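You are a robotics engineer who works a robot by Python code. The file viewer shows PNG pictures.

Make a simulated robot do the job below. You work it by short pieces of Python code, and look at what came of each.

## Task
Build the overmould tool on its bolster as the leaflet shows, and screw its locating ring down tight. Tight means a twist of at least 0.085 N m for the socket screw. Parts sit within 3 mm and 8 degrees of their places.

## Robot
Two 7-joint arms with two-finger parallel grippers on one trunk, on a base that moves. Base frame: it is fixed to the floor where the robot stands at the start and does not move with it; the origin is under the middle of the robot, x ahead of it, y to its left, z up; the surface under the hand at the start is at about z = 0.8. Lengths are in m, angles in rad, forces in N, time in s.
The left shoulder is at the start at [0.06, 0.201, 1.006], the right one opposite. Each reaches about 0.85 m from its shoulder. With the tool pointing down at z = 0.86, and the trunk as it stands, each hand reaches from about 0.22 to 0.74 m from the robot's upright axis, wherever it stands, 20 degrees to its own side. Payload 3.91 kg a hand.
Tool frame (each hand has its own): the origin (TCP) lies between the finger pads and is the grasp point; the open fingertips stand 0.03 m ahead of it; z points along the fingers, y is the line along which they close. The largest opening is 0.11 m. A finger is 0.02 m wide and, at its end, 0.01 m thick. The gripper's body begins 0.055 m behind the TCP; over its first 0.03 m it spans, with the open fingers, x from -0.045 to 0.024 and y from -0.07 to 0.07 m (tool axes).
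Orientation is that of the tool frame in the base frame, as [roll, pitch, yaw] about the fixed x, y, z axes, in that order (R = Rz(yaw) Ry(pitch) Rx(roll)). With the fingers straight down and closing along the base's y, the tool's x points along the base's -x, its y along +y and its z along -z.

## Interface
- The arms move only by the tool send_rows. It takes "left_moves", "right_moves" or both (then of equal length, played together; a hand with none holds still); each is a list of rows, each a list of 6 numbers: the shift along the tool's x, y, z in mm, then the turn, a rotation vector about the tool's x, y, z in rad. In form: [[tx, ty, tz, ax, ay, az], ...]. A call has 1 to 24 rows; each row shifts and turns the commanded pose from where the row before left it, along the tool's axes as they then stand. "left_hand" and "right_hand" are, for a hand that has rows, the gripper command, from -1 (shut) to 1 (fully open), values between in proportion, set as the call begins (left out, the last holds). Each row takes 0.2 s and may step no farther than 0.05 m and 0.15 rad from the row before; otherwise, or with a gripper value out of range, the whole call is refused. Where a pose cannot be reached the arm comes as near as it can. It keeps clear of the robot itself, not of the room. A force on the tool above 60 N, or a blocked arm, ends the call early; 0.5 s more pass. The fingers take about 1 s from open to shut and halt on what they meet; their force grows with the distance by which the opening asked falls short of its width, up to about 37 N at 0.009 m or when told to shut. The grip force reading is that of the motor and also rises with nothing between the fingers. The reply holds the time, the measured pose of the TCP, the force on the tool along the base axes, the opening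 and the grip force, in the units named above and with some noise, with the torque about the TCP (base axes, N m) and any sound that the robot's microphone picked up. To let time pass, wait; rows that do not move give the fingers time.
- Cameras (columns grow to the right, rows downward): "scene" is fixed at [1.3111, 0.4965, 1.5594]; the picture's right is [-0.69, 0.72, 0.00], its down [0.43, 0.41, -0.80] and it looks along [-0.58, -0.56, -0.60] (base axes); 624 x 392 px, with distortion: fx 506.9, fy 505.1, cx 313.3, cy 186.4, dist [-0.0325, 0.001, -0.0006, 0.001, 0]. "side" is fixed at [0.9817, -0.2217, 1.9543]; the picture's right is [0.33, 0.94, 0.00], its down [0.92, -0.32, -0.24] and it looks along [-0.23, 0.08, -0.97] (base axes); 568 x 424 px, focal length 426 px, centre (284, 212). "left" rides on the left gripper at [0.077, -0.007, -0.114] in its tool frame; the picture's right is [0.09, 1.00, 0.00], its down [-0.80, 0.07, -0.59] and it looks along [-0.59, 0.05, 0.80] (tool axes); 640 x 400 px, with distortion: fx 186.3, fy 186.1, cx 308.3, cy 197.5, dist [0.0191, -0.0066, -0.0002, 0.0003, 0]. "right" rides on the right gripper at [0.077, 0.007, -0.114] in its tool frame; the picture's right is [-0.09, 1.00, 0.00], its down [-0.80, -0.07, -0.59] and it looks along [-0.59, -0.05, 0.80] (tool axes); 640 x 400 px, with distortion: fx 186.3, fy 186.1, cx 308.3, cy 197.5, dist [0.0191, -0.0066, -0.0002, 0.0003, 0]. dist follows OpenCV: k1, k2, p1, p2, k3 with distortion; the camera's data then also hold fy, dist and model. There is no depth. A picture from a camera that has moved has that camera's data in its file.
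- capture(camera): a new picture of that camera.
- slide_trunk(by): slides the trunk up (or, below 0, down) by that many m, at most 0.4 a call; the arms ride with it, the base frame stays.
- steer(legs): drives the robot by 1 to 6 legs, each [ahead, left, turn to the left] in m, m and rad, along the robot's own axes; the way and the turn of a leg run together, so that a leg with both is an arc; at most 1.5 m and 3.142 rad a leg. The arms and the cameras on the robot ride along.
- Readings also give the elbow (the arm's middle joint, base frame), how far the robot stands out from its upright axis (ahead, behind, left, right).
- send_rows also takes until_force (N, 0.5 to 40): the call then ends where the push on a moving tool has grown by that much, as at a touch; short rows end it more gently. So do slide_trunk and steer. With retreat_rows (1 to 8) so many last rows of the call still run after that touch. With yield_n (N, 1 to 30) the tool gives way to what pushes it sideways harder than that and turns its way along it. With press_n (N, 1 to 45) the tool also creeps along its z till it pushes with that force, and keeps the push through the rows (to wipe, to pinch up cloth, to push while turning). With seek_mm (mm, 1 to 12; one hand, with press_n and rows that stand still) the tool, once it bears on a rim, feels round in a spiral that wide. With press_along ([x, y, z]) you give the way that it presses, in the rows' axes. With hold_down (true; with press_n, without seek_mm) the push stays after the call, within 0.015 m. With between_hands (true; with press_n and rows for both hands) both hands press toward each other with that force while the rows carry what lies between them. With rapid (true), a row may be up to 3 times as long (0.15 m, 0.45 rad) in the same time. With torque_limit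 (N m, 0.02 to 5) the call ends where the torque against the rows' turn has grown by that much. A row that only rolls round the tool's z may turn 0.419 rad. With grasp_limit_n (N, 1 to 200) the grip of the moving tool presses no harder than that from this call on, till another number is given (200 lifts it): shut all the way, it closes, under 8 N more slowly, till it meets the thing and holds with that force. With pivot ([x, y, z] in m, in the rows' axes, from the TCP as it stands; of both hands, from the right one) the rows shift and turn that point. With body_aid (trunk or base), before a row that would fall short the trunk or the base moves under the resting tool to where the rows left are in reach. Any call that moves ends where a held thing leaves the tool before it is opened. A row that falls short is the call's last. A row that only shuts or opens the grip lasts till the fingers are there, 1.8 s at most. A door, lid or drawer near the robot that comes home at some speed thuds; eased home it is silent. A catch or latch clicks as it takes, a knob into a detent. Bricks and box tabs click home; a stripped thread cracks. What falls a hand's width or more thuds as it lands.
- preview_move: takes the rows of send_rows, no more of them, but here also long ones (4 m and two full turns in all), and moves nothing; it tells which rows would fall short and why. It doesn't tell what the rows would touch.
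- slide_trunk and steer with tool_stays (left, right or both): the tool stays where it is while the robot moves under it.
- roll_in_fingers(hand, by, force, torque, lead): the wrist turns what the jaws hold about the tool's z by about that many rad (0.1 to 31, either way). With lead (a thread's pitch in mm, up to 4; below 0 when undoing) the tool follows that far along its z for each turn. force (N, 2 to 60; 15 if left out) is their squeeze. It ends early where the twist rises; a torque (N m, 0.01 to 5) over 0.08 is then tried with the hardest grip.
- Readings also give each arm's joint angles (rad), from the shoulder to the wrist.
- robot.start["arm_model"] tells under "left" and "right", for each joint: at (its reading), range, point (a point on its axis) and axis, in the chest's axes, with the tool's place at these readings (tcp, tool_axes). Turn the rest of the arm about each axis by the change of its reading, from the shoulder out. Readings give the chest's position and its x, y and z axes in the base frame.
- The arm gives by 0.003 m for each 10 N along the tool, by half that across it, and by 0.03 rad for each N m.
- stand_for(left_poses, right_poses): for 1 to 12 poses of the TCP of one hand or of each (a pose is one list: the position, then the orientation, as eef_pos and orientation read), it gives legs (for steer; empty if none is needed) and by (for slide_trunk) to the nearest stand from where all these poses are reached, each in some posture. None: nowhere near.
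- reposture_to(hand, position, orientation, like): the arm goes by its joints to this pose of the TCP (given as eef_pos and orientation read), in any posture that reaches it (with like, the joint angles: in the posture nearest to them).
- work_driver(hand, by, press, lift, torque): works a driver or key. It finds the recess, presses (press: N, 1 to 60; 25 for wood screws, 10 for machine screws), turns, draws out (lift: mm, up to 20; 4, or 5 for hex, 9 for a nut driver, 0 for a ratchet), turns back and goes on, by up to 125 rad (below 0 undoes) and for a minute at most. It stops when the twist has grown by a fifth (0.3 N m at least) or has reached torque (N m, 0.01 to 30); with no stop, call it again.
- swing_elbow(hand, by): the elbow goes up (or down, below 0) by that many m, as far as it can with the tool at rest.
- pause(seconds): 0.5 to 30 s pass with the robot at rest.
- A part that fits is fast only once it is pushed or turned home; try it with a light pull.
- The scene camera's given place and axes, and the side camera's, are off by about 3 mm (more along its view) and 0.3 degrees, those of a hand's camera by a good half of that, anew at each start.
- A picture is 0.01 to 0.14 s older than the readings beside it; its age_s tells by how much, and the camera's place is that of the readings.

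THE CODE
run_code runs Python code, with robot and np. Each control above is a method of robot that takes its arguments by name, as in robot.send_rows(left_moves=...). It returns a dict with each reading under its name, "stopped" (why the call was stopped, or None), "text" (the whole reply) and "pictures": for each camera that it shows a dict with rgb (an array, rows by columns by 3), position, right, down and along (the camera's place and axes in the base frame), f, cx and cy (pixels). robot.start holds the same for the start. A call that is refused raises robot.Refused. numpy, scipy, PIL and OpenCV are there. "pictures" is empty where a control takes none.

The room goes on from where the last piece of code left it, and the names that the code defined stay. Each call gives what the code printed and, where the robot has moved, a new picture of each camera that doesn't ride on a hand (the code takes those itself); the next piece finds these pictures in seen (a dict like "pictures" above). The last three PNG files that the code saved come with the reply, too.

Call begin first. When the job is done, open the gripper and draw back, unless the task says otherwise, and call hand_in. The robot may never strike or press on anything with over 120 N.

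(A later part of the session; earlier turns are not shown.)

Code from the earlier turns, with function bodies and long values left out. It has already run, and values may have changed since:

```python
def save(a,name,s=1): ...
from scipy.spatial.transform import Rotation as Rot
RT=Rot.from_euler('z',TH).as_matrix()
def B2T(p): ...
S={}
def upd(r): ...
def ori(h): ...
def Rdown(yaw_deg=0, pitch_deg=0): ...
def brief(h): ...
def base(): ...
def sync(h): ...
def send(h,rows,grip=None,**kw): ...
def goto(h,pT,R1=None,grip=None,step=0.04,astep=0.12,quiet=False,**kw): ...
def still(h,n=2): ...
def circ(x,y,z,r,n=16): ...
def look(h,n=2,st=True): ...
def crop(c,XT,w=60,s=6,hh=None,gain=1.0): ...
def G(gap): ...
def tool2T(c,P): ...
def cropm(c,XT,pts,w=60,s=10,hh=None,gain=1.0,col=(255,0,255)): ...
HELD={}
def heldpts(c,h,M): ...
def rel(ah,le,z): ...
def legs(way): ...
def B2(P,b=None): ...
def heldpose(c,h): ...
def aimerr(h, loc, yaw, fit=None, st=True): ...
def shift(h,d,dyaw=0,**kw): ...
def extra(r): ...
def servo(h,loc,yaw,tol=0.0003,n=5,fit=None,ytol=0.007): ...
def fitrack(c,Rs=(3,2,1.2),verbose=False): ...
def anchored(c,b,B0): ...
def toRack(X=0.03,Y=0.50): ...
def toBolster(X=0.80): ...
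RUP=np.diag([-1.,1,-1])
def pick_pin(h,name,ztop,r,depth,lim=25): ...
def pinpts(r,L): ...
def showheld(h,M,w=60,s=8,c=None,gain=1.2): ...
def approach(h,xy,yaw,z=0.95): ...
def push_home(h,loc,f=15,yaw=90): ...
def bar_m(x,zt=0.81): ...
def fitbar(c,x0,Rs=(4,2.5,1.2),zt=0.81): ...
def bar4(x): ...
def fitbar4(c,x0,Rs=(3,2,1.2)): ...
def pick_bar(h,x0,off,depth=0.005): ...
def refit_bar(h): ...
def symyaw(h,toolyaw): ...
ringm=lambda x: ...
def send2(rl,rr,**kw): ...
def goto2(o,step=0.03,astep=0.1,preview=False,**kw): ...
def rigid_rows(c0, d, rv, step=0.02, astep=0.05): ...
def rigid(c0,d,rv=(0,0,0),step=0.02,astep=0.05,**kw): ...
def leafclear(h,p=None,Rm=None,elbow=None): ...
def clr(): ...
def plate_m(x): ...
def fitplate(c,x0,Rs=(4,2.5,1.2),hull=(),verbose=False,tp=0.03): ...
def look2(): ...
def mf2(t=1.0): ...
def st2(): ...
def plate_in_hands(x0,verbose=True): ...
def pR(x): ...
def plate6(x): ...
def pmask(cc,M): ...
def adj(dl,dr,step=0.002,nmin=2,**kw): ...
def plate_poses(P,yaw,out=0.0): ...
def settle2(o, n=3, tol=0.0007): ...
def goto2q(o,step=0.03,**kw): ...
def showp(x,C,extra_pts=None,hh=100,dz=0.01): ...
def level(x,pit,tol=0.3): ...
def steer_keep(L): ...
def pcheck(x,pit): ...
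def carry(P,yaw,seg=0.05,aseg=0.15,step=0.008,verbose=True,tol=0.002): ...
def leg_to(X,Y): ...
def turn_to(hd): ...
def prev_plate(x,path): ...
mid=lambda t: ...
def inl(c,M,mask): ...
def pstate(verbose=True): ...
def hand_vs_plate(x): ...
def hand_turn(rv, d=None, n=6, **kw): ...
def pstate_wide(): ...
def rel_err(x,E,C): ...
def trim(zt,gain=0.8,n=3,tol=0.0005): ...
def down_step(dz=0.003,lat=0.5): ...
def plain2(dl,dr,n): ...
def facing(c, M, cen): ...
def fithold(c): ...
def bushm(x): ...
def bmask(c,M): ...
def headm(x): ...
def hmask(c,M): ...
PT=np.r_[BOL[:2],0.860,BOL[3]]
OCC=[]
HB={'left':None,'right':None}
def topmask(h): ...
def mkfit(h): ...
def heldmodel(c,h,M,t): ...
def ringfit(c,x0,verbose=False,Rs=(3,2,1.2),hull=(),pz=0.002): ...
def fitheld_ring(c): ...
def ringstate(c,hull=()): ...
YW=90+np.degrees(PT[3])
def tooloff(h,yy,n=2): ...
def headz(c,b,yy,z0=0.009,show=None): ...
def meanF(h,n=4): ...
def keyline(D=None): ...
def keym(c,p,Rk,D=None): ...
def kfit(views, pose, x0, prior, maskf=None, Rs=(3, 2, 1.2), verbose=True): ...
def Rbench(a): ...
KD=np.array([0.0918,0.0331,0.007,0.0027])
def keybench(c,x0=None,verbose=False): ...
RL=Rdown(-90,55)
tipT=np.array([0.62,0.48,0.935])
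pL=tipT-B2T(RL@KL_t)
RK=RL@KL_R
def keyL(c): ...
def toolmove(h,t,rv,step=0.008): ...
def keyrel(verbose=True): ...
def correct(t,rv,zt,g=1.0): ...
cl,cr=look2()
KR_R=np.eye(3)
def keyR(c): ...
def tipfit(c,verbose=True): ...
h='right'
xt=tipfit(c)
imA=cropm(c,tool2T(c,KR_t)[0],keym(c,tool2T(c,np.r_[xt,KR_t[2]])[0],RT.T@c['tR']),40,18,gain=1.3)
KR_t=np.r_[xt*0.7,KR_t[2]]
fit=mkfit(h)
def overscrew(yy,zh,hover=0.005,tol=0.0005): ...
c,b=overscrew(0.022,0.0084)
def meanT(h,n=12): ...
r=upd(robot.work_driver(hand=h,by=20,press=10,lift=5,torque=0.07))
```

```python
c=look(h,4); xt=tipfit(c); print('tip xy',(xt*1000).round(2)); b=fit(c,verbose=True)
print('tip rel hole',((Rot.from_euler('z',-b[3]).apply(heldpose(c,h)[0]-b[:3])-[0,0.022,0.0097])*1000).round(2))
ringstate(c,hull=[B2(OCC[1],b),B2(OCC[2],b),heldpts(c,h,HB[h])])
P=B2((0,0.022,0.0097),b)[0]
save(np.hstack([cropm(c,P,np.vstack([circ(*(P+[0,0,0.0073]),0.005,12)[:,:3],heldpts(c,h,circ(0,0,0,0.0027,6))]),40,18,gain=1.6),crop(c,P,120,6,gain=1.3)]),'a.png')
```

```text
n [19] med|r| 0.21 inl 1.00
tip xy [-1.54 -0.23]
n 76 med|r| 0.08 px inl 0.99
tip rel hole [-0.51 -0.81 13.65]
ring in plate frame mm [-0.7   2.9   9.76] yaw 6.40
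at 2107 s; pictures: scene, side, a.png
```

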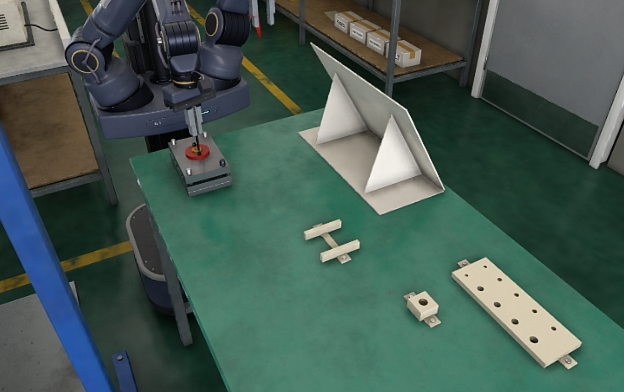

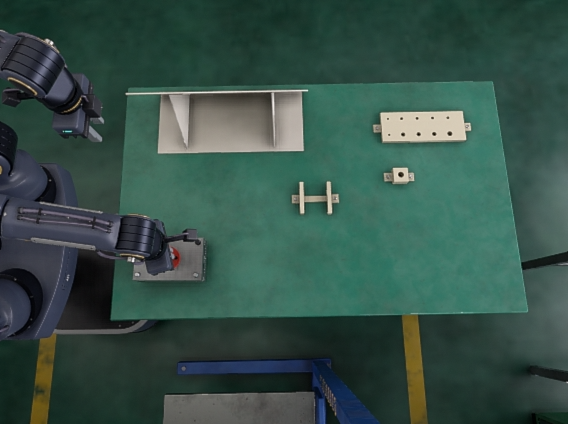

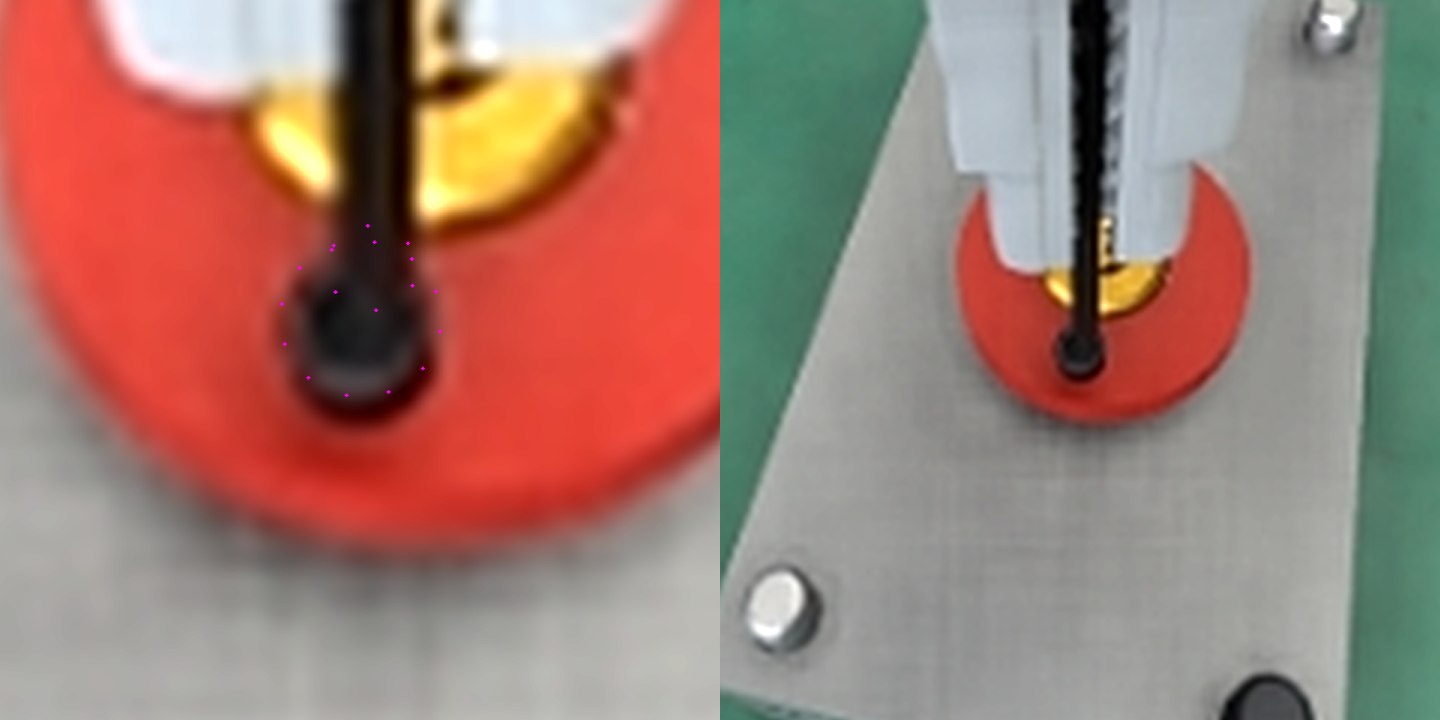

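```python
shift(h,[0.0004,0.0006,-0.001]); still(h,1)
r=upd(robot.work_driver(hand=h,by=20,press=10,lift=5,torque=0.07)); sync(h)
print(r['text'].split('chest axes')[1]); print(brief(h),np.round(S[h+'_joint angles'],2),S[h+'_ft_torque'],S['t'])
def keystate(yy,zh):
    c=look(h,4,st=False); b=fit(c)
    print('tip rel hole',((Rot.from_euler('z',-b[3]).apply(heldpose(c,h)[0]-b[:3])-[0,yy,0.0097])*1000).round(2))
    P=B2((0,yy,0.0097),b)[0]
    return np.hstack([cropm(c,P,np.vstack([circ(*(P+[0,0,zh]),0.005,12)[:,:3],heldpts(c,h,circ(0,0,0,0.0027,6))]),40,18,gain=1.6),crop(c,P,120,6,gain=1.3)])
save(keystate(0.022,0.006),'a.png')
```

```text
: [[0.3192, 0.9477, -0.0015], [-0.9477, 0.3192, -0.0008], [-0.0003, 0.0017, 1.0]]
stops so far: 2
turned: 2.985
right T=[ 0.8469 -0.1814  0.957 ] yaw=-68.6 z=[ 0.002  0.012 -1.   ] F=[ 0.7 -0.2 -0.9] gap=0.0042 g=37.2 [-1.11  0.97 -1.09  1.57  0.53  1.13  2.74] [0.0, 0.03, 0.02] 2157.2
tip rel hole [ 0.36 -0.05 10.58]
at 2157 s; pictures: scene, side, a.png
```

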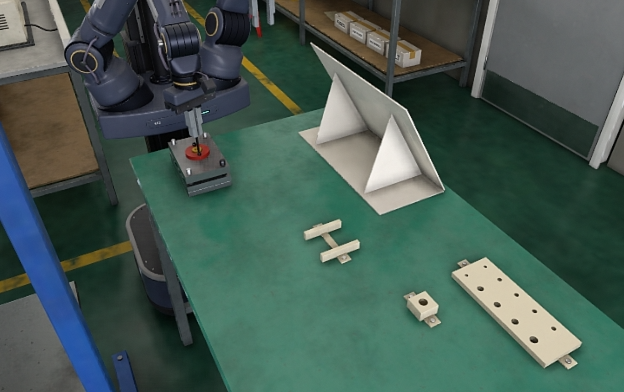

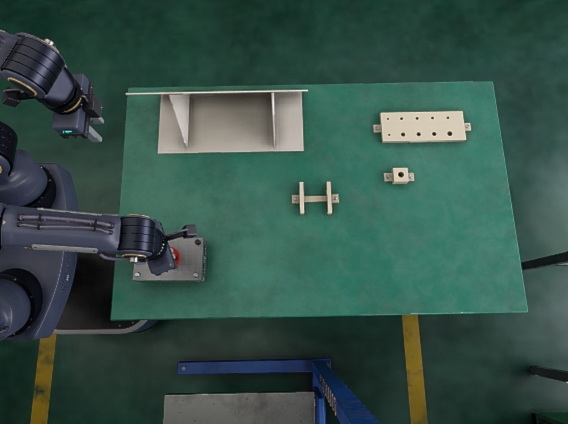

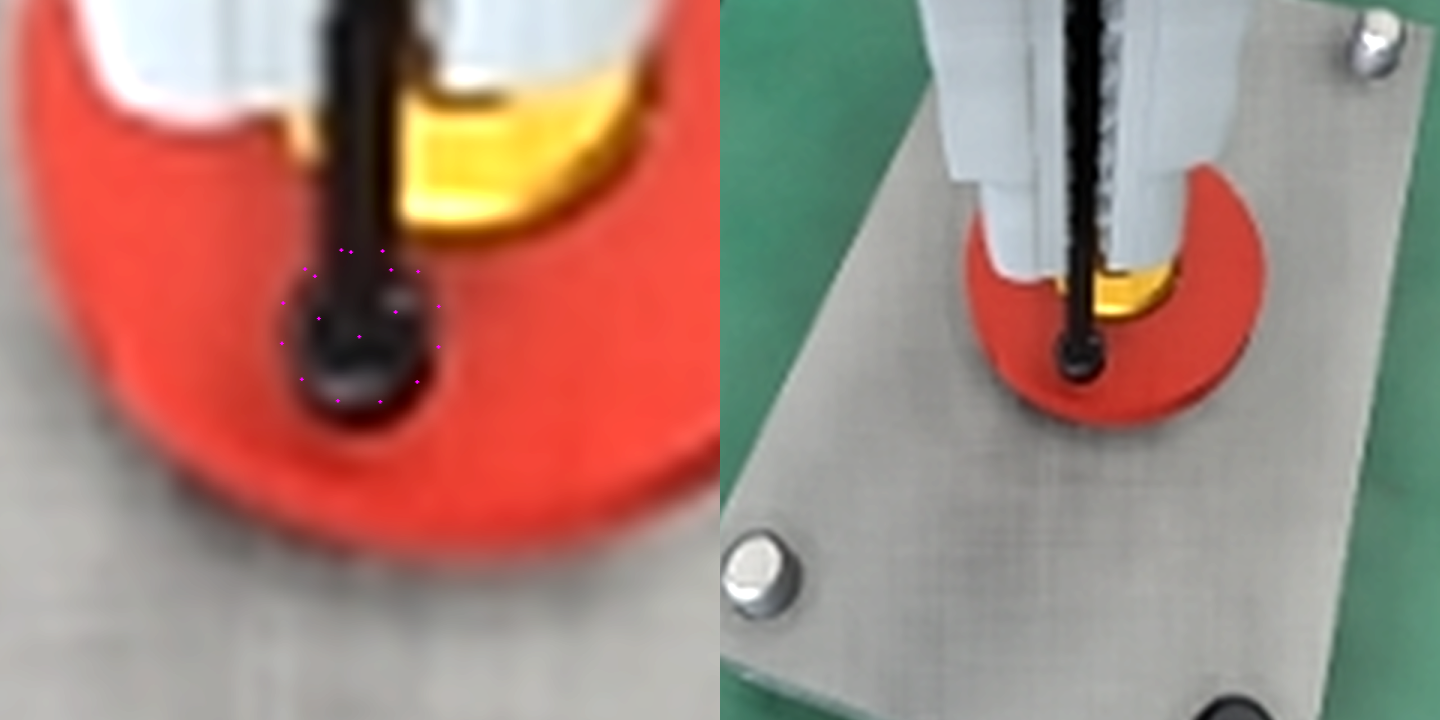

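```python
shift(h,[-0.0002,0,0.001]); still(h,1)
r=upd(robot.work_driver(hand=h,by=20,press=10,lift=5,torque=0.07)); sync(h)
print(r['text'].split('chest axes')[1]); print(brief(h),np.round(S[h+'_joint angles'],2),S[h+'_ft_torque'],S['t'])
save(keystate(0.022,0.006),'a.png')
```

```text
: [[0.3191, 0.9477, -0.0016], [-0.9477, 0.3191, -0.0006], [-0.0001, 0.0017, 1.0]]
stops so far: 2
turned: 0.628
stopped: the twist has grown
right T=[ 0.8467 -0.1808  0.9499] yaw=116.6 z=[ 0.003 -0.007 -1.   ] F=[-1.2 -1.2 -0.3] gap=0.0042 g=37.4 [-0.64  0.71 -0.27  1.56 -0.17  1.05  0.04] [-0.03, 0.06, 0.01] 2175.7
tip rel hole [ 0.22 -0.33  3.77]
at 2176 s; pictures: scene, side, a.png
```

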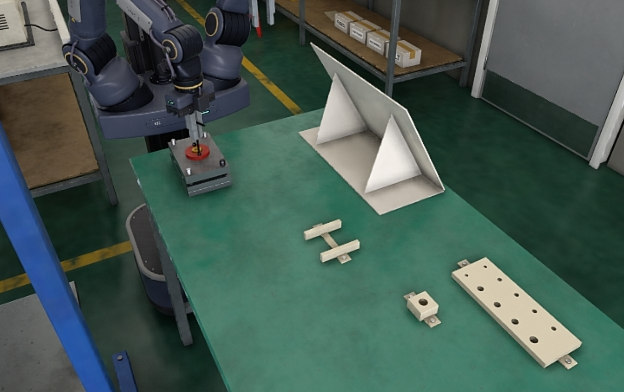

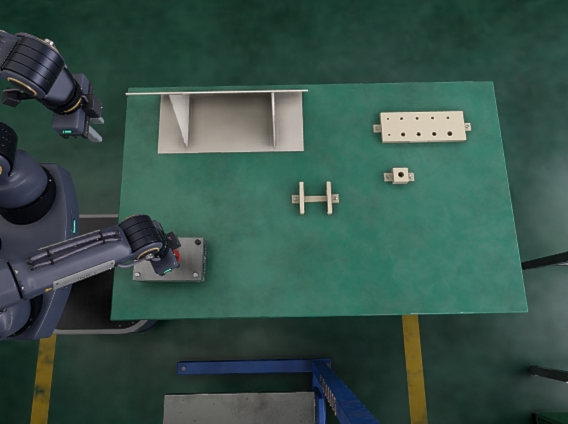

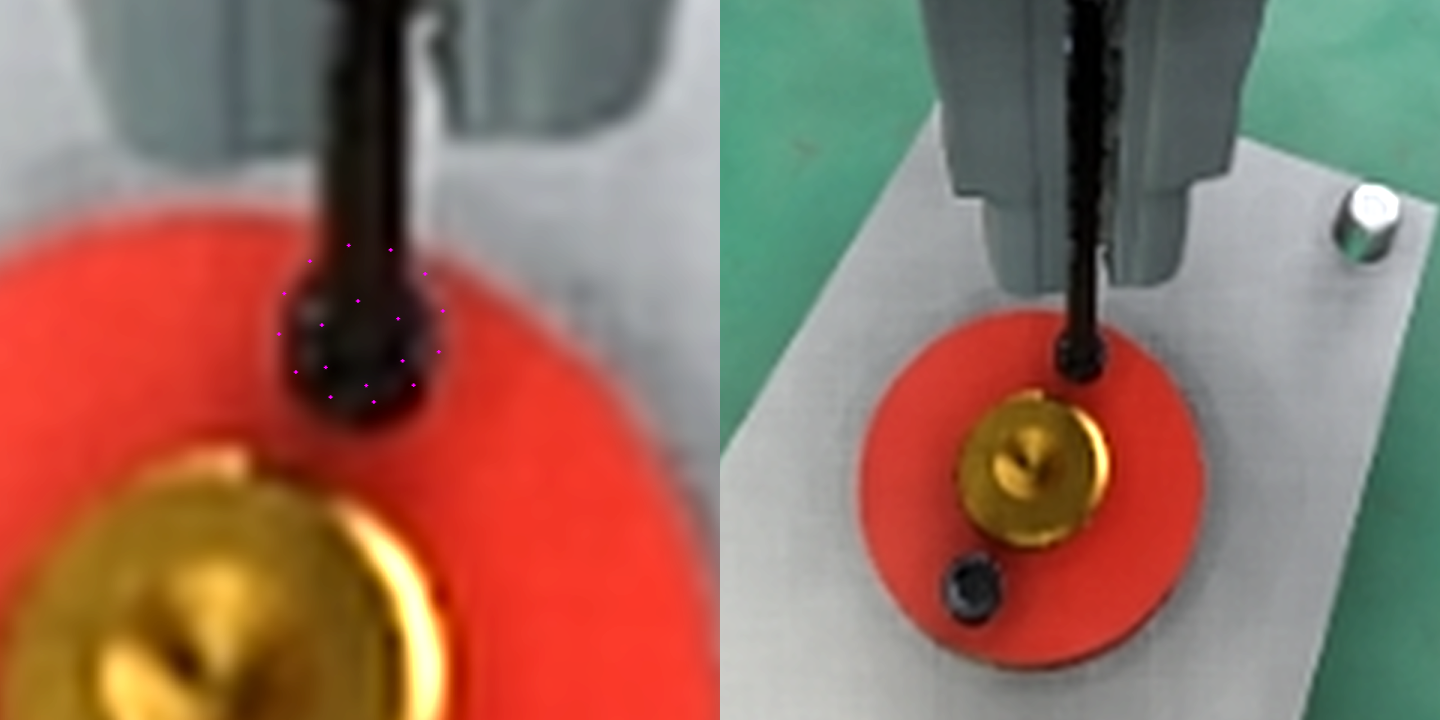

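```python
def axisT(h,n=8):
    T=[];F=[]
    for i in range(n):
        r=upd(robot.send_rows(**{h+'_moves':[[0]*6]})); T.append(r[h+'_ft_torque']); F.append(r[h+'_force'])
        if 'sound' in r['text'] or 'heard' in r['text']: print([l for l in r['text'].split('\n') if 'sound' in l or 'heard' in l])
    T=np.mean(T,0);F=np.mean(F,0); Rm=ori(h); arm=Rm@KR_t
    return -float((T-np.cross(arm,F))@Rm[:,2]),B2T(F)
def yawnow(h):
    x=B2T(ori(h)[:,0]); return np.degrees(np.arctan2(-x[1],-x[0]))
sync(h); r=send(h,[[0]*6]*4,press_n=5); print(brief(h))
LOG=[]
tq,F=axisT(h); print('start %.3f'%tq,F.round(1))
for i in range(14):
    st=0.04 if tq<0.04 else 0.02
    r=send(h,[[0,0,0,0,0,st]]); 
    if extra(r)!=['stops so far: 2']: print(extra(r))
    tq,F=axisT(h); LOG.append((yawnow(h),tq)); print(i,'yaw %.1f  twist %.3f'%LOG[-1],F.round(1))
    if tq>0.10: break
```

```text
right T=[ 0.8466 -0.181   0.9498] yaw=116.6 z=[ 0.007 -0.006 -1.   ] F=[ 0.1 -0.1  3.3] gap=0.0042 g=36.8
start 0.016 [ 0.2 -0.6  3.8]
0 yaw 114.7  twist 0.014 [ 0.1 -0.2  3.2]
1 yaw 112.3  twist 0.017 [-0.2 -1.2  4.2]
2 yaw 110.1  twist 0.031 [-0.2 -1.8  6.3]
3 yaw 107.8  twist 0.016 [-0.  -0.9  6.7]
4 yaw 105.5  twist 0.044 [-0.1 -1.8  6.4]
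5 yaw 104.4  twist 0.042 [ 0.3 -0.3  3.6]
6 yaw 103.4  twist 0.015 [-0.8 -1.2  3.5]
7 yaw 101.1  twist 0.041 [-0.3 -1.8  6.3]
8 yaw 100.0  twist 0.024 [-0.3 -1.8  6.7]
9 yaw 97.4  twist 0.040 [-0.3 -2.   6.6]
10 yaw 96.4  twist 0.049 [ 0.  -1.8  6.6]
11 yaw 95.2  twist 0.052 [ 0.5 -1.2  6.6]
12 yaw 94.3  twist 0.061 [ 1.1 -0.7  6.4]
13 yaw 92.8  twist 0.058 [-0.6 -1.8  4.5]
at 2222 s; pictures: scene, side
```

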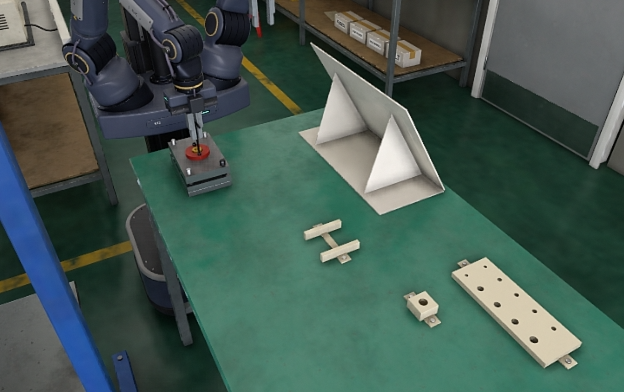

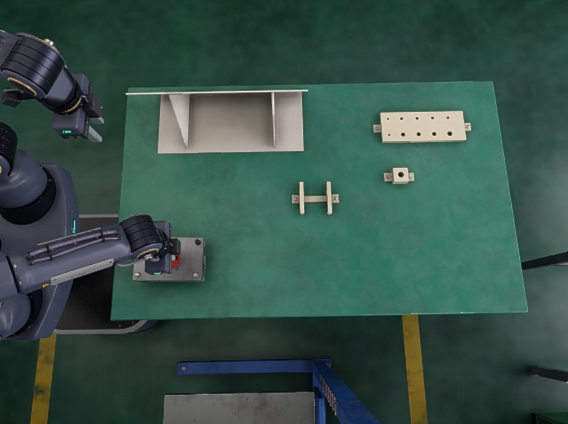

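```python
for i in range(14):
    r=send(h,[[0,0,0,0,0,0.05]]); 
    if extra(r)!=['stops so far: 2']: print(extra(r))
    tq,F=axisT(h); LOG.append((yawnow(h),tq)); print(i,'yaw %.1f  twist %.3f'%LOG[-1],F.round(1))
    if tq>0.115: break
save(keystate(0.022,0.006),'a.png')
```

```text
0 yaw 90.2  twist 0.074 [ 0.1 -1.4  6.3]
1 yaw 87.3  twist 0.061 [ 0.1 -2.2  6.6]
2 yaw 84.4  twist 0.047 [-0.5 -2.3  7.1]
3 yaw 81.6  twist 0.071 [-0.2 -1.1  3.6]
4 yaw 78.9  twist 0.088 [-0.1 -1.5  4.2]
5 yaw 76.0  twist 0.090 [-0.6 -1.8  4. ]
6 yaw 73.1  twist 0.069 [-0.2 -2.1  6.6]
7 yaw 70.1  twist 0.076 [ 0.3 -0.9  3.8]
8 yaw 67.4  twist 0.088 [ 0.3 -0.8  3.9]
9 yaw 64.4  twist 0.054 [ 0.4 -0.8  4.6]
10 yaw 61.9  twist 0.069 [-0.4 -0.5  4.4]
11 yaw 58.8  twist 0.076 [ 0.8 -0.3  4.4]
12 yaw 55.9  twist 0.094 [ 0.3 -0.7  4.6]
13 yaw 53.3  twist 0.109 [ 0.2 -0.6  4.7]
tip rel hole [0.56 0.05 3.75]
at 2263 s; pictures: scene, side, a.png
```

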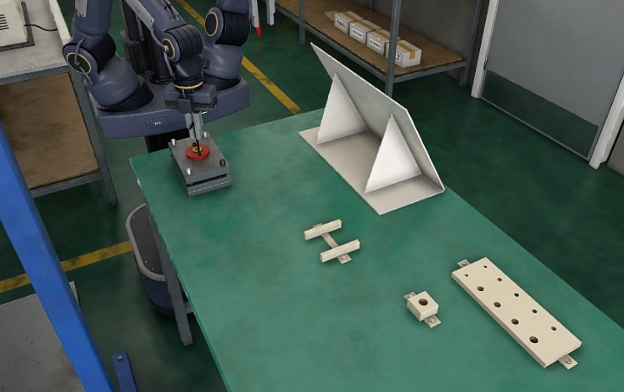

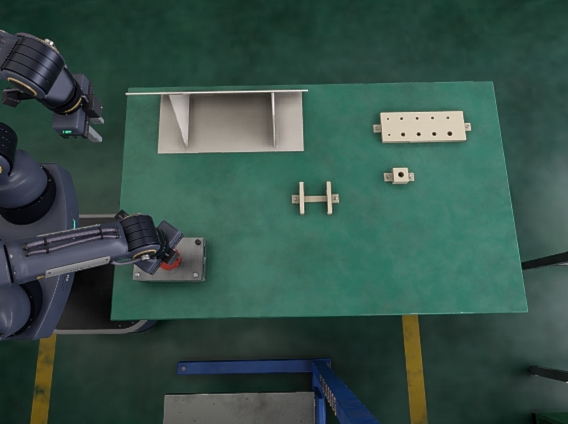

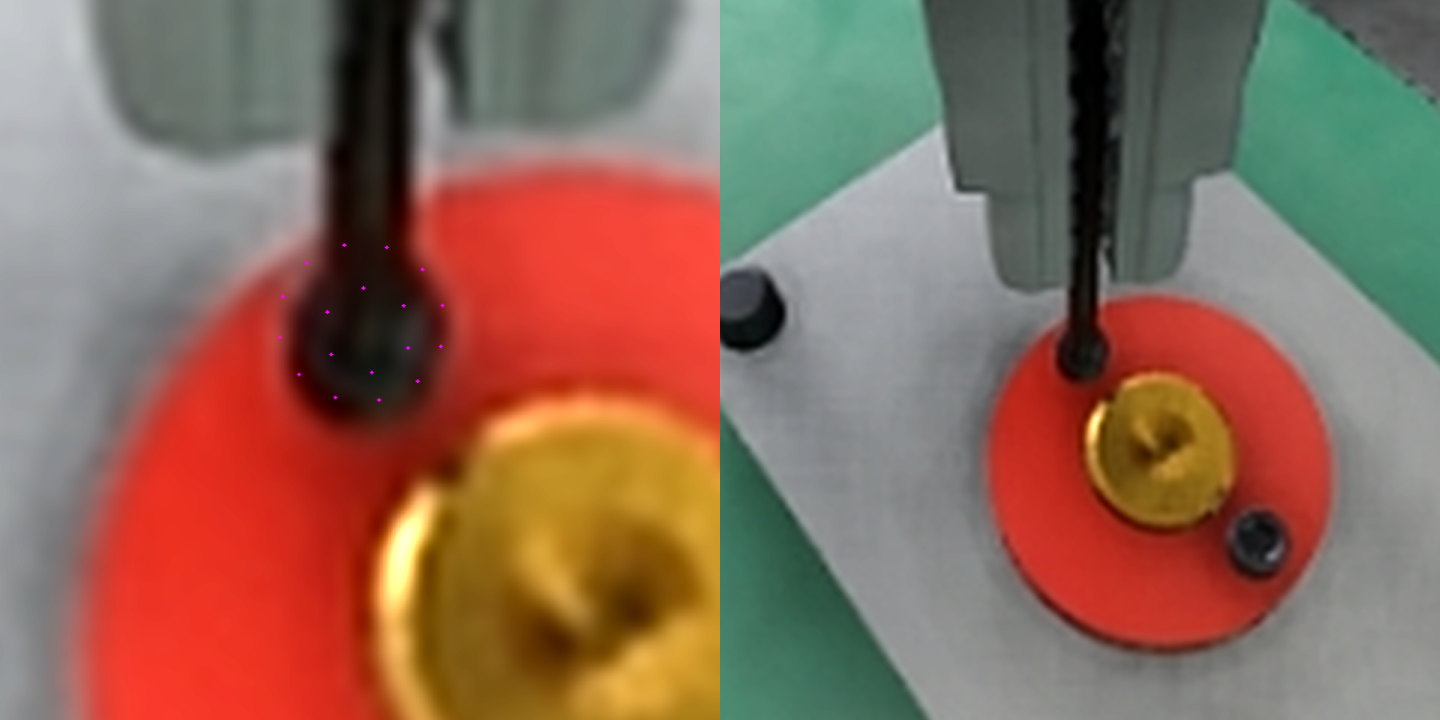

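```python
cnt=0
for i in range(10):
    r=send(h,[[0,0,0,0,0,0.05]]); 
    if extra(r)!=['stops so far: 2']: print(extra(r))
    tq,F=axisT(h,10); LOG.append((yawnow(h),tq)); print(i,'yaw %.1f  twist %.3f'%LOG[-1],F.round(1))
    cnt+=tq>0.12
    if cnt>=2 or tq>0.135: break
print('held twist, 20 samples: %.3f'%axisT(h,20)[0])
```

```text
0 yaw 50.5  twist 0.149 [-0.2 -1.9  4.6]
held twist, 20 samples: 0.110
at 2273 s; pictures: scene, side
```

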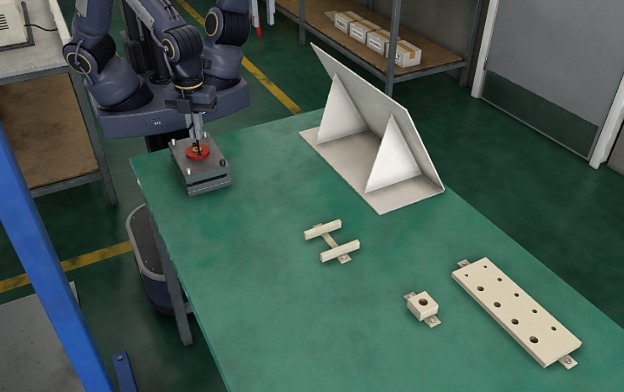

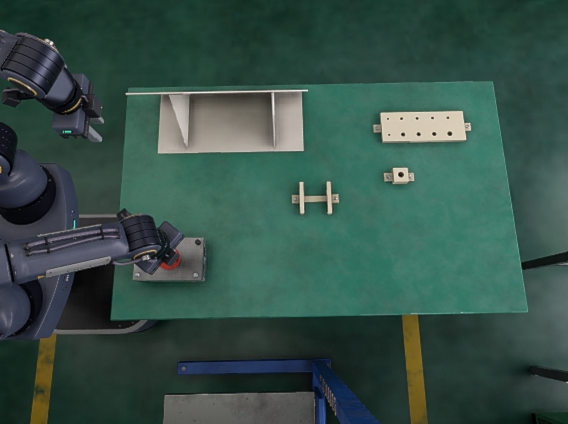

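```python
def series(n):
    o=[]
    for i in range(n):
        r=upd(robot.send_rows(**{h+'_moves':[[0]*6]})); Rm=ori(h); o.append(-float((np.array(r[h+'_ft_torque'])-np.cross(Rm@KR_t,r[h+'_force']))@Rm[:,2]))
    return np.round(o,2)
print('before',series(12),S['t'],S[h+'_finger_gap'])
r=send(h,[[0,0,0,0,0,0.025]]); print(r['text'].split('chest axes')[1],r[h+'_ft_torque'])
print('after',series(16),S['t'],S[h+'_finger_gap'],yawnow(h))
```

```text
before [0.11 0.09 0.06 0.15 0.16 0.1  0.1  0.08 0.11 0.11 0.08 0.11] 2276.6 0.0042
: [[0.3191, 0.9477, -0.0013], [-0.9477, 0.3191, -0.0007], [-0.0002, 0.0014, 1.0]]
stops so far: 2 [0.02, -0.06, 0.24]
after [0.14 0.13 0.11 0.08 0.08 0.09 0.13 0.14 0.13 0.12 0.13 0.1  0.15 0.1  0.1  0.09] 2282.0 0.0043 48.63260702988131
at 2282 s; pictures: scene, side
```

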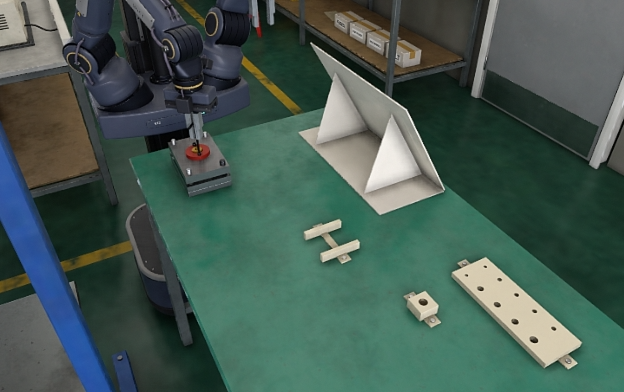

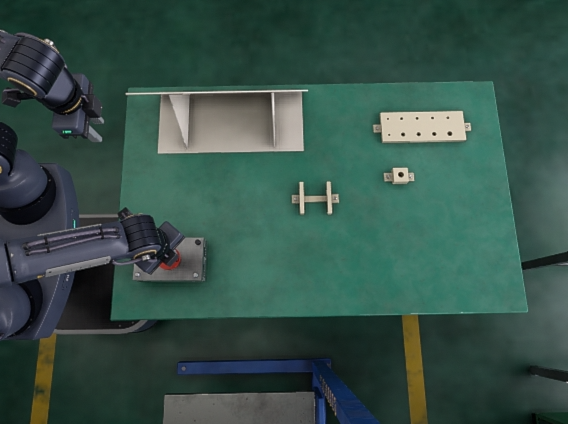

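```python
for i in range(4):
    r=send(h,[[0,0,0,0,0,-0.03]]); tq,F=axisT(h,5); print('yaw %.1f twist %.3f'%(yawnow(h),tq),F.round(1))
    if tq<0.015: break
r=shift(h,[0,0,0.012],step=0.001,until_force=12); print(brief(h))
shift(h,[0,0,0.015],step=0.008)
goto(h,(0.847,-0.262,0.99),Rdown(YW),quiet=True); c=look(h,4); xt=tipfit(c); print('tip xy',(xt*1000).round(2))
imA=cropm(c,tool2T(c,KR_t)[0],keym(c,tool2T(c,KR_t)[0],RT.T@c['tR']),40,18,gain=1.3)
c,b=overscrew(-0.022,0.0087)
save(np.hstack([imA,cropm(c,B2((0,-0.022,0.018),b)[0],np.vstack([circ(*B2((0,-0.022,0.0184),b)[0],0.005,12)[:,:3],heldpts(c,h,circ(0,0,0,0.0027,6))]),40,18,gain=1.6)]),'a.png')
```

```text
yaw 50.2 twist 0.054 [-1.1 -1.1  4.7]
yaw 52.0 twist 0.024 [ 0.3 -0.2  4.7]
yaw 53.6 twist 0.000 [ 0.4 -0.4  4.7]
right T=[ 0.8461 -0.1806  0.9591] yaw=53.5 z=[ 0.004 -0.002 -1.   ] F=[-0.  -0.2 -0.5] gap=0.0042 g=36.7
n [19] med|r| 0.23 inl 0.86
tip xy [ 0.32 -0.15]
[ -1.6  -1.  -11.6]
  err mm [-0.09  0.46 -1.28] yaw 0.0
  err mm [ 0.93  0.53 -0.38] yaw 0.0
  err mm [ 0.92  0.5  -0.42] yaw 0.0
  err mm [ 0.91  0.5  -0.38] yaw 0.0
  err mm [0.54 0.02 0.28] yaw 0.0
right T=[ 0.8451 -0.2259  0.9602] yaw=88.7 z=[ 0.001 -0.    -1.   ] F=[-0.4 -0.3 -0.1] gap=0.0042 g=36.5 [-0.79  0.62 -0.39  1.72 -0.11  1.    0.53]
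at 2301 s; pictures: scene, side, a.png
```

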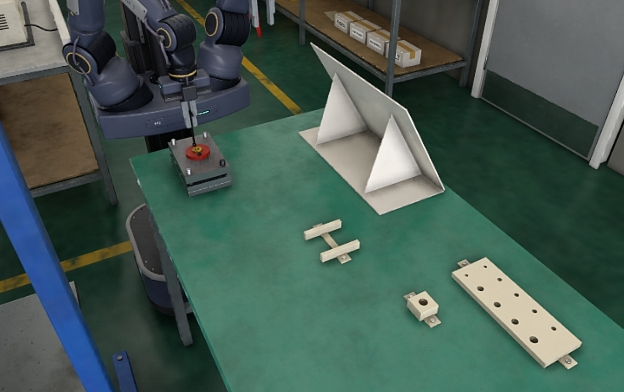

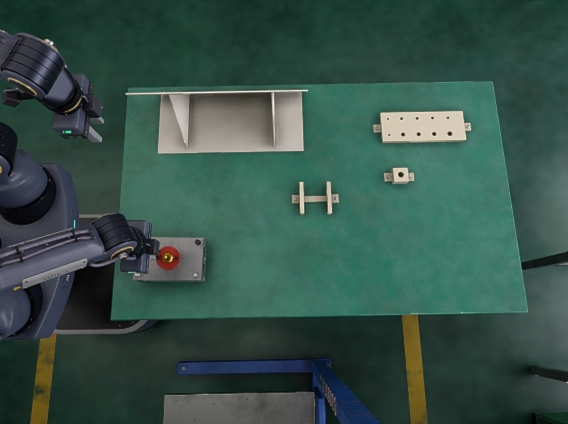

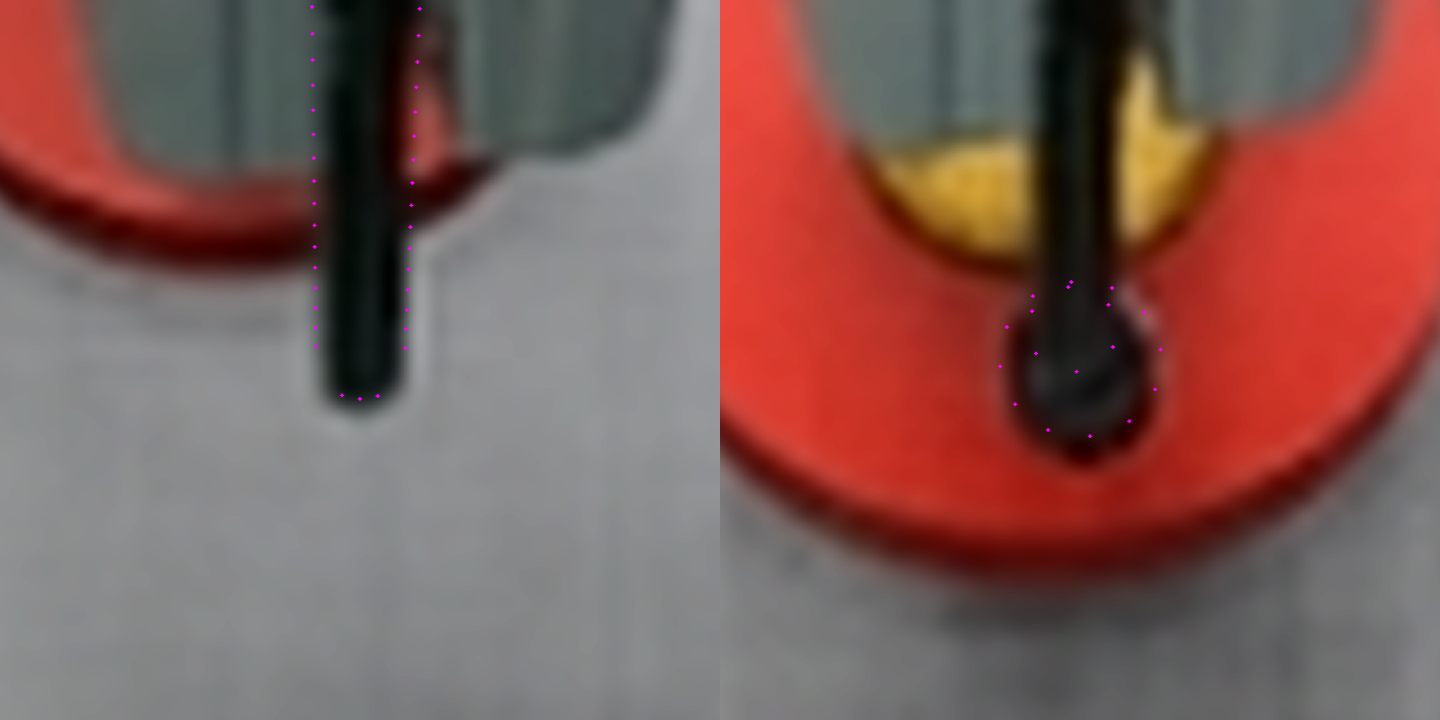

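```python
KR_t=np.array([0.0002,-0.00015,0.0768]); HELD[h]=(KR_t.copy(),RUP)
shift(h,[0.0005,0.0004,0]); still(h,1)
r=upd(robot.work_driver(hand=h,by=20,press=10,lift=5,torque=0.07)); sync(h)
print(r['text'].split('chest axes')[1]); print(brief(h),np.round(S[h+'_joint angles'],2),S[h+'_ft_torque'],S['t'])
save(keystate(-0.022,0.0075),'a.png')
```

```text
: [[0.3191, 0.9477, -0.0012], [-0.9477, 0.3191, -0.0004], [0.0, 0.0013, 1.0]]
stops so far: 2
turned: 0.0
stopped: the bit has found no recess
right T=[ 0.8478 -0.2252  0.9561] yaw=-83.9 z=[ 0.008 -0.009 -1.   ] F=[ 0.7 -0.9  6. ] gap=0.0042 g=37.5 [-0.21  0.63  0.4   1.71 -0.59  1.13 -2.35] [-0.01, -0.03, -0.02] 2344.0
tip rel hole [ 2.   -0.53  9.69]
at 2344 s; pictures: scene, side, a.png
```

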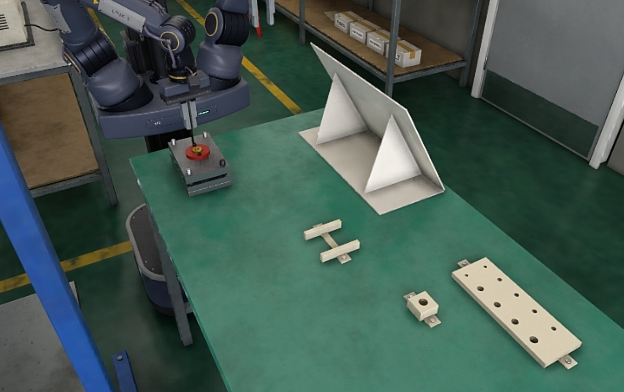

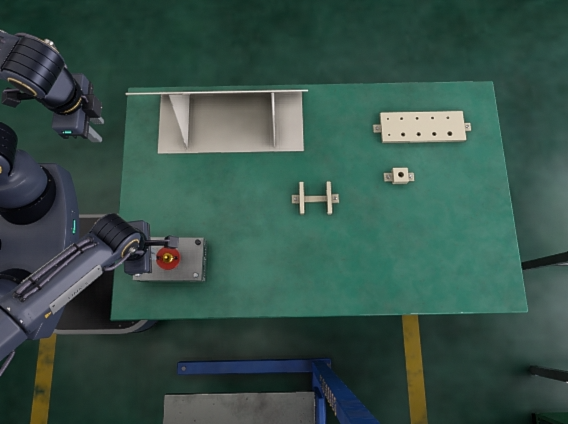

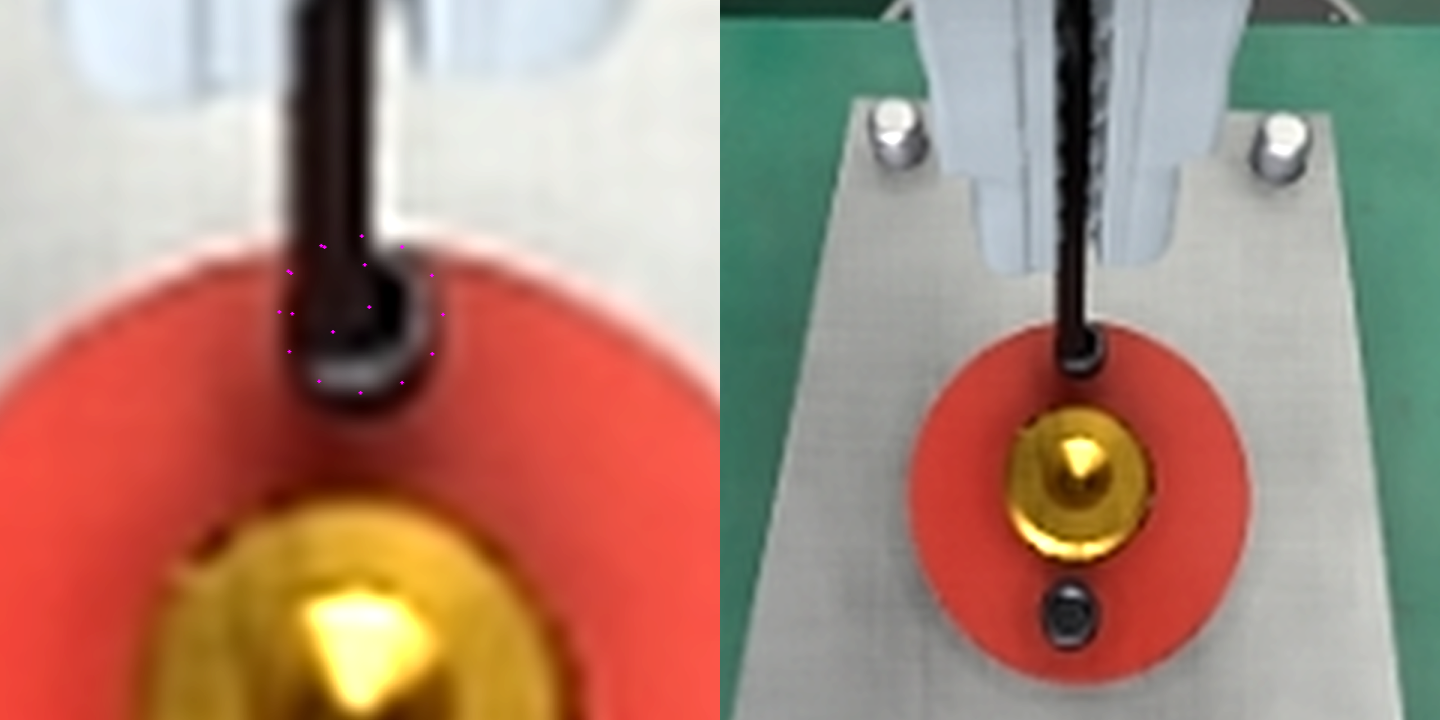

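```python
shift(h,[0,0,0.012],step=0.003)
shift(h,[0,0,0],np.radians(86)); shift(h,[0,0,0],np.radians(86.5))
goto(h,(0.847,-0.262,0.99),Rdown(YW),quiet=True); c=look(h,4); xt=tipfit(c); print('tip xy',(xt*1000).round(2))
imA=cropm(c,tool2T(c,KR_t)[0],keym(c,tool2T(c,KR_t)[0],RT.T@c['tR']),40,18,gain=1.3)
c,b=overscrew(-0.022,0.0093,hover=0.004,tol=0.0004)
save(np.hstack([imA,cropm(c,B2((0,-0.022,0.018),b)[0],np.vstack([circ(*B2((0,-0.022,0.019),b)[0],0.005,12)[:,:3],heldpts(c,h,circ(0,0,0,0.0027,6))]),40,18,gain=1.6)]),'a.png')
```

```text
right T=[ 0.8455 -0.2288  0.966 ] yaw=-17.1 z=[ 0.019 -0.002 -1.   ] F=[-0.7 -0.2  0.2] gap=0.0042 g=37.3 err 41.0mm 105.5deg
n [17] med|r| 0.25 inl 1.00
tip xy [-0.37 -0.22]
right T=[ 0.845  -0.2296  0.9668] yaw=-17.1 z=[ 0.02 -0.   -1.  ] F=[-0.2 -0.1  0.5] gap=0.0042 g=36.4 err 9.9mm 105.5deg
[-0.5  5.  -4.7]
Traceback (most recent call last):
  File "code170", line 5, in <module>
    c,b=overscrew(-0.022,0.0093,hover=0.004,tol=0.0004)
        ~~~~~~~~~^^^^^^^^^^^^^^^^^^^^^^^^^^^^^^^^^^^^^^
  File "code159", line 11, in overscrew
    e,ey,c,bb=aimerr(h,loc+[0,0,hover+0.001],None,fit); print((e*1000).round(1)); assert np.abs(e[:2]).max()<0.005
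                                                                                         ^^^^^^^^^^^^^^^^^^^^^^^^^
AssertionError
at 2350 s; pictures: scene, side
```

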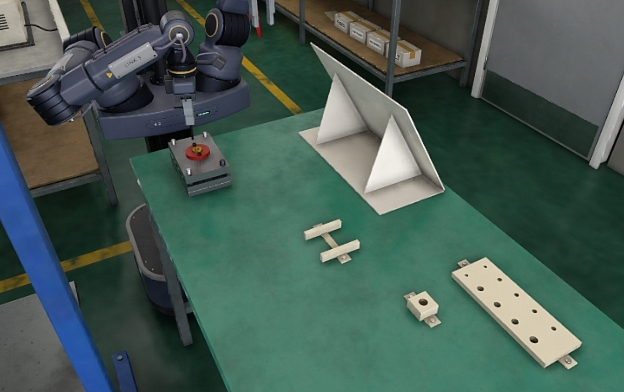

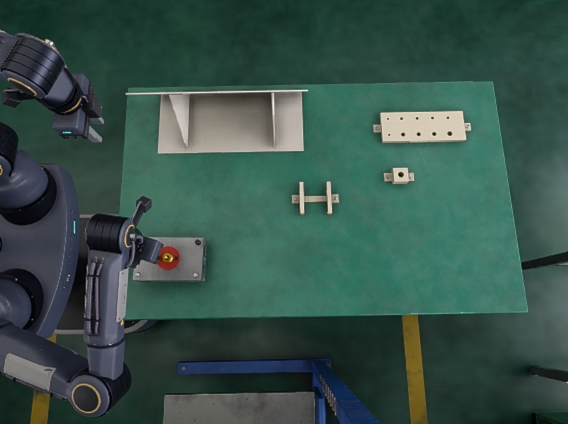

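```python
print(np.round(S['right_joint angles'],2),B2T(S['right_elbow']).round(3),brief(h)); print(S['text'].split('chest axes')[1])
sync(h); shift(h,[0,0,0.03],step=0.015)
for i in range(5):
    shift(h,[0,0,0],np.radians(-50.9)); print(brief(h),np.round(S['right_joint angles'],2),B2T(S['right_elbow']).round(3))
```

```text
[ 0.3   1.4   1.66  1.71 -1.44  2.   -3.  ] [ 1.122 -0.278  1.046] right T=[ 0.845  -0.2295  0.9667] yaw=-17.1 z=[ 0.019 -0.002 -1.   ] F=[-0.4  0.6  0.4] gap=0.0042 g=37.2
: [[0.3191, 0.9477, -0.0018], [-0.9477, 0.3191, -0.0003], [0.0003, 0.0018, 1.0]]
stops so far: 2
right T=[ 0.8443 -0.2309  0.9963] yaw=-67.6 z=[ 0.006 -0.014 -1.   ] F=[-0.9 -0.3  0.3] gap=0.0042 g=37.1 [ 0.26  1.04  1.38  1.66 -1.13  1.7  -2.24] [ 1.14  -0.316  1.162]
right T=[ 0.8441 -0.2312  0.9959] yaw=-118.4 z=[-0.004 -0.016 -1.   ] F=[0.4 0.6 1. ] gap=0.0042 g=37.5 [ 0.24  0.94  1.27  1.67 -1.04  1.6  -1.4 ] [ 1.142 -0.332  1.192]
right T=[ 0.8438 -0.2311  0.9962] yaw=-169.5 z=[-0.017 -0.006 -1.   ] F=[-1.1  0.1 -0.9] gap=0.0042 g=36.9 [ 0.2   0.83  1.13  1.68 -0.94  1.48 -0.58] [ 1.137 -0.35   1.222]
right T=[ 0.8445 -0.2307  0.9964] yaw=139.7 z=[-0.018  0.01  -1.   ] F=[-0.5  0.6 -0.3] gap=0.0042 g=36.9 [ 0.12  0.73  0.97  1.69 -0.84  1.38  0.24] [ 1.124 -0.372  1.255]
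right T=[ 0.8454 -0.2306  0.9966] yaw=88.5 z=[-0.009  0.023 -1.   ] F=[ 0.6  0.1 -0.3] gap=0.0042 g=37.5 [ 0.01  0.64  0.78  1.7  -0.74  1.3   1.06] [ 1.106 -0.391  1.28 ]
at 2361 s; pictures: scene, side
```

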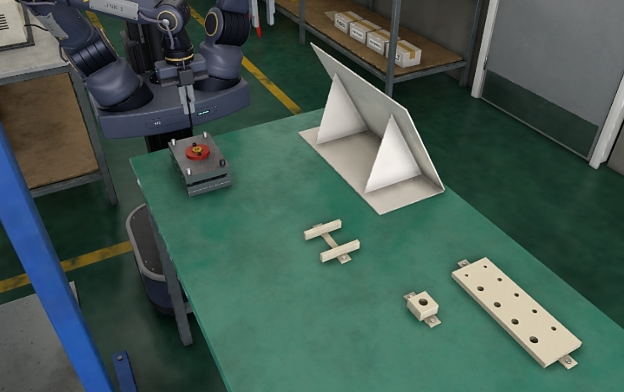

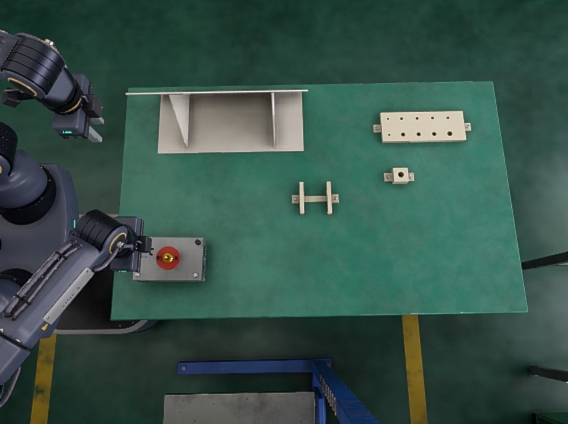

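```python
r=upd(robot.swing_elbow(hand=h,by=0.06)); sync(h); print(brief(h),np.round(S['right_joint angles'],2),B2T(S['right_elbow']).round(3))
goto(h,(0.847,-0.262,0.99),Rdown(YW)); c=look(h,4); xt=tipfit(c); print('tip xy',(xt*1000).round(2))
imA=cropm(c,tool2T(c,KR_t)[0],keym(c,tool2T(c,KR_t)[0],RT.T@c['tR']),40,18,gain=1.3)
c,b=overscrew(-0.022,0.0093,hover=0.004,tol=0.0004)
save(np.hstack([imA,cropm(c,B2((0,-0.022,0.018),b)[0],np.vstack([circ(*B2((0,-0.022,0.019),b)[0],0.005,12)[:,:3],heldpts(c,h,circ(0,0,0,0.0027,6))]),40,18,gain=1.6)]),'a.png')
```

```text
right T=[ 0.8441 -0.23    0.9966] yaw=88.7 z=[-0.003  0.023 -1.   ] F=[0.1 0.9 0.2] gap=0.0042 g=37.3 [-0.55  0.52 -0.01  1.69 -0.34  1.12  0.73] [ 1.029 -0.451  1.332]
right T=[ 0.8477 -0.2608  0.9909] yaw=88.2 z=[-0.004  0.001 -1.   ] F=[-0.1  0.2  0.5] gap=0.0042 g=36.9 err 1.6mm 0.3deg
n [18] med|r| 0.29 inl 0.80
tip xy [ 0.55 -0.49]
[ -1.4   1.  -15. ]
  err mm [ 0.13  0.24 -1.21] yaw 0.0
  err mm [ 0.6  -0.37  0.18] yaw 0.0
  err mm [ 0.61 -0.34  0.2 ] yaw 0.0
  err mm [-0.19  0.47 -0.07] yaw 0.0
  err mm [-0.19  0.49 -0.08] yaw 0.0
right T=[ 0.846  -0.225   0.9594] yaw=88.2 z=[-0.004  0.002 -1.   ] F=[0.1 0.3 0.5] gap=0.0042 g=37.3 [-0.52  0.58 -0.02  1.72 -0.34  1.03  0.73]
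at 2371 s; pictures: scene, side, a.png
```

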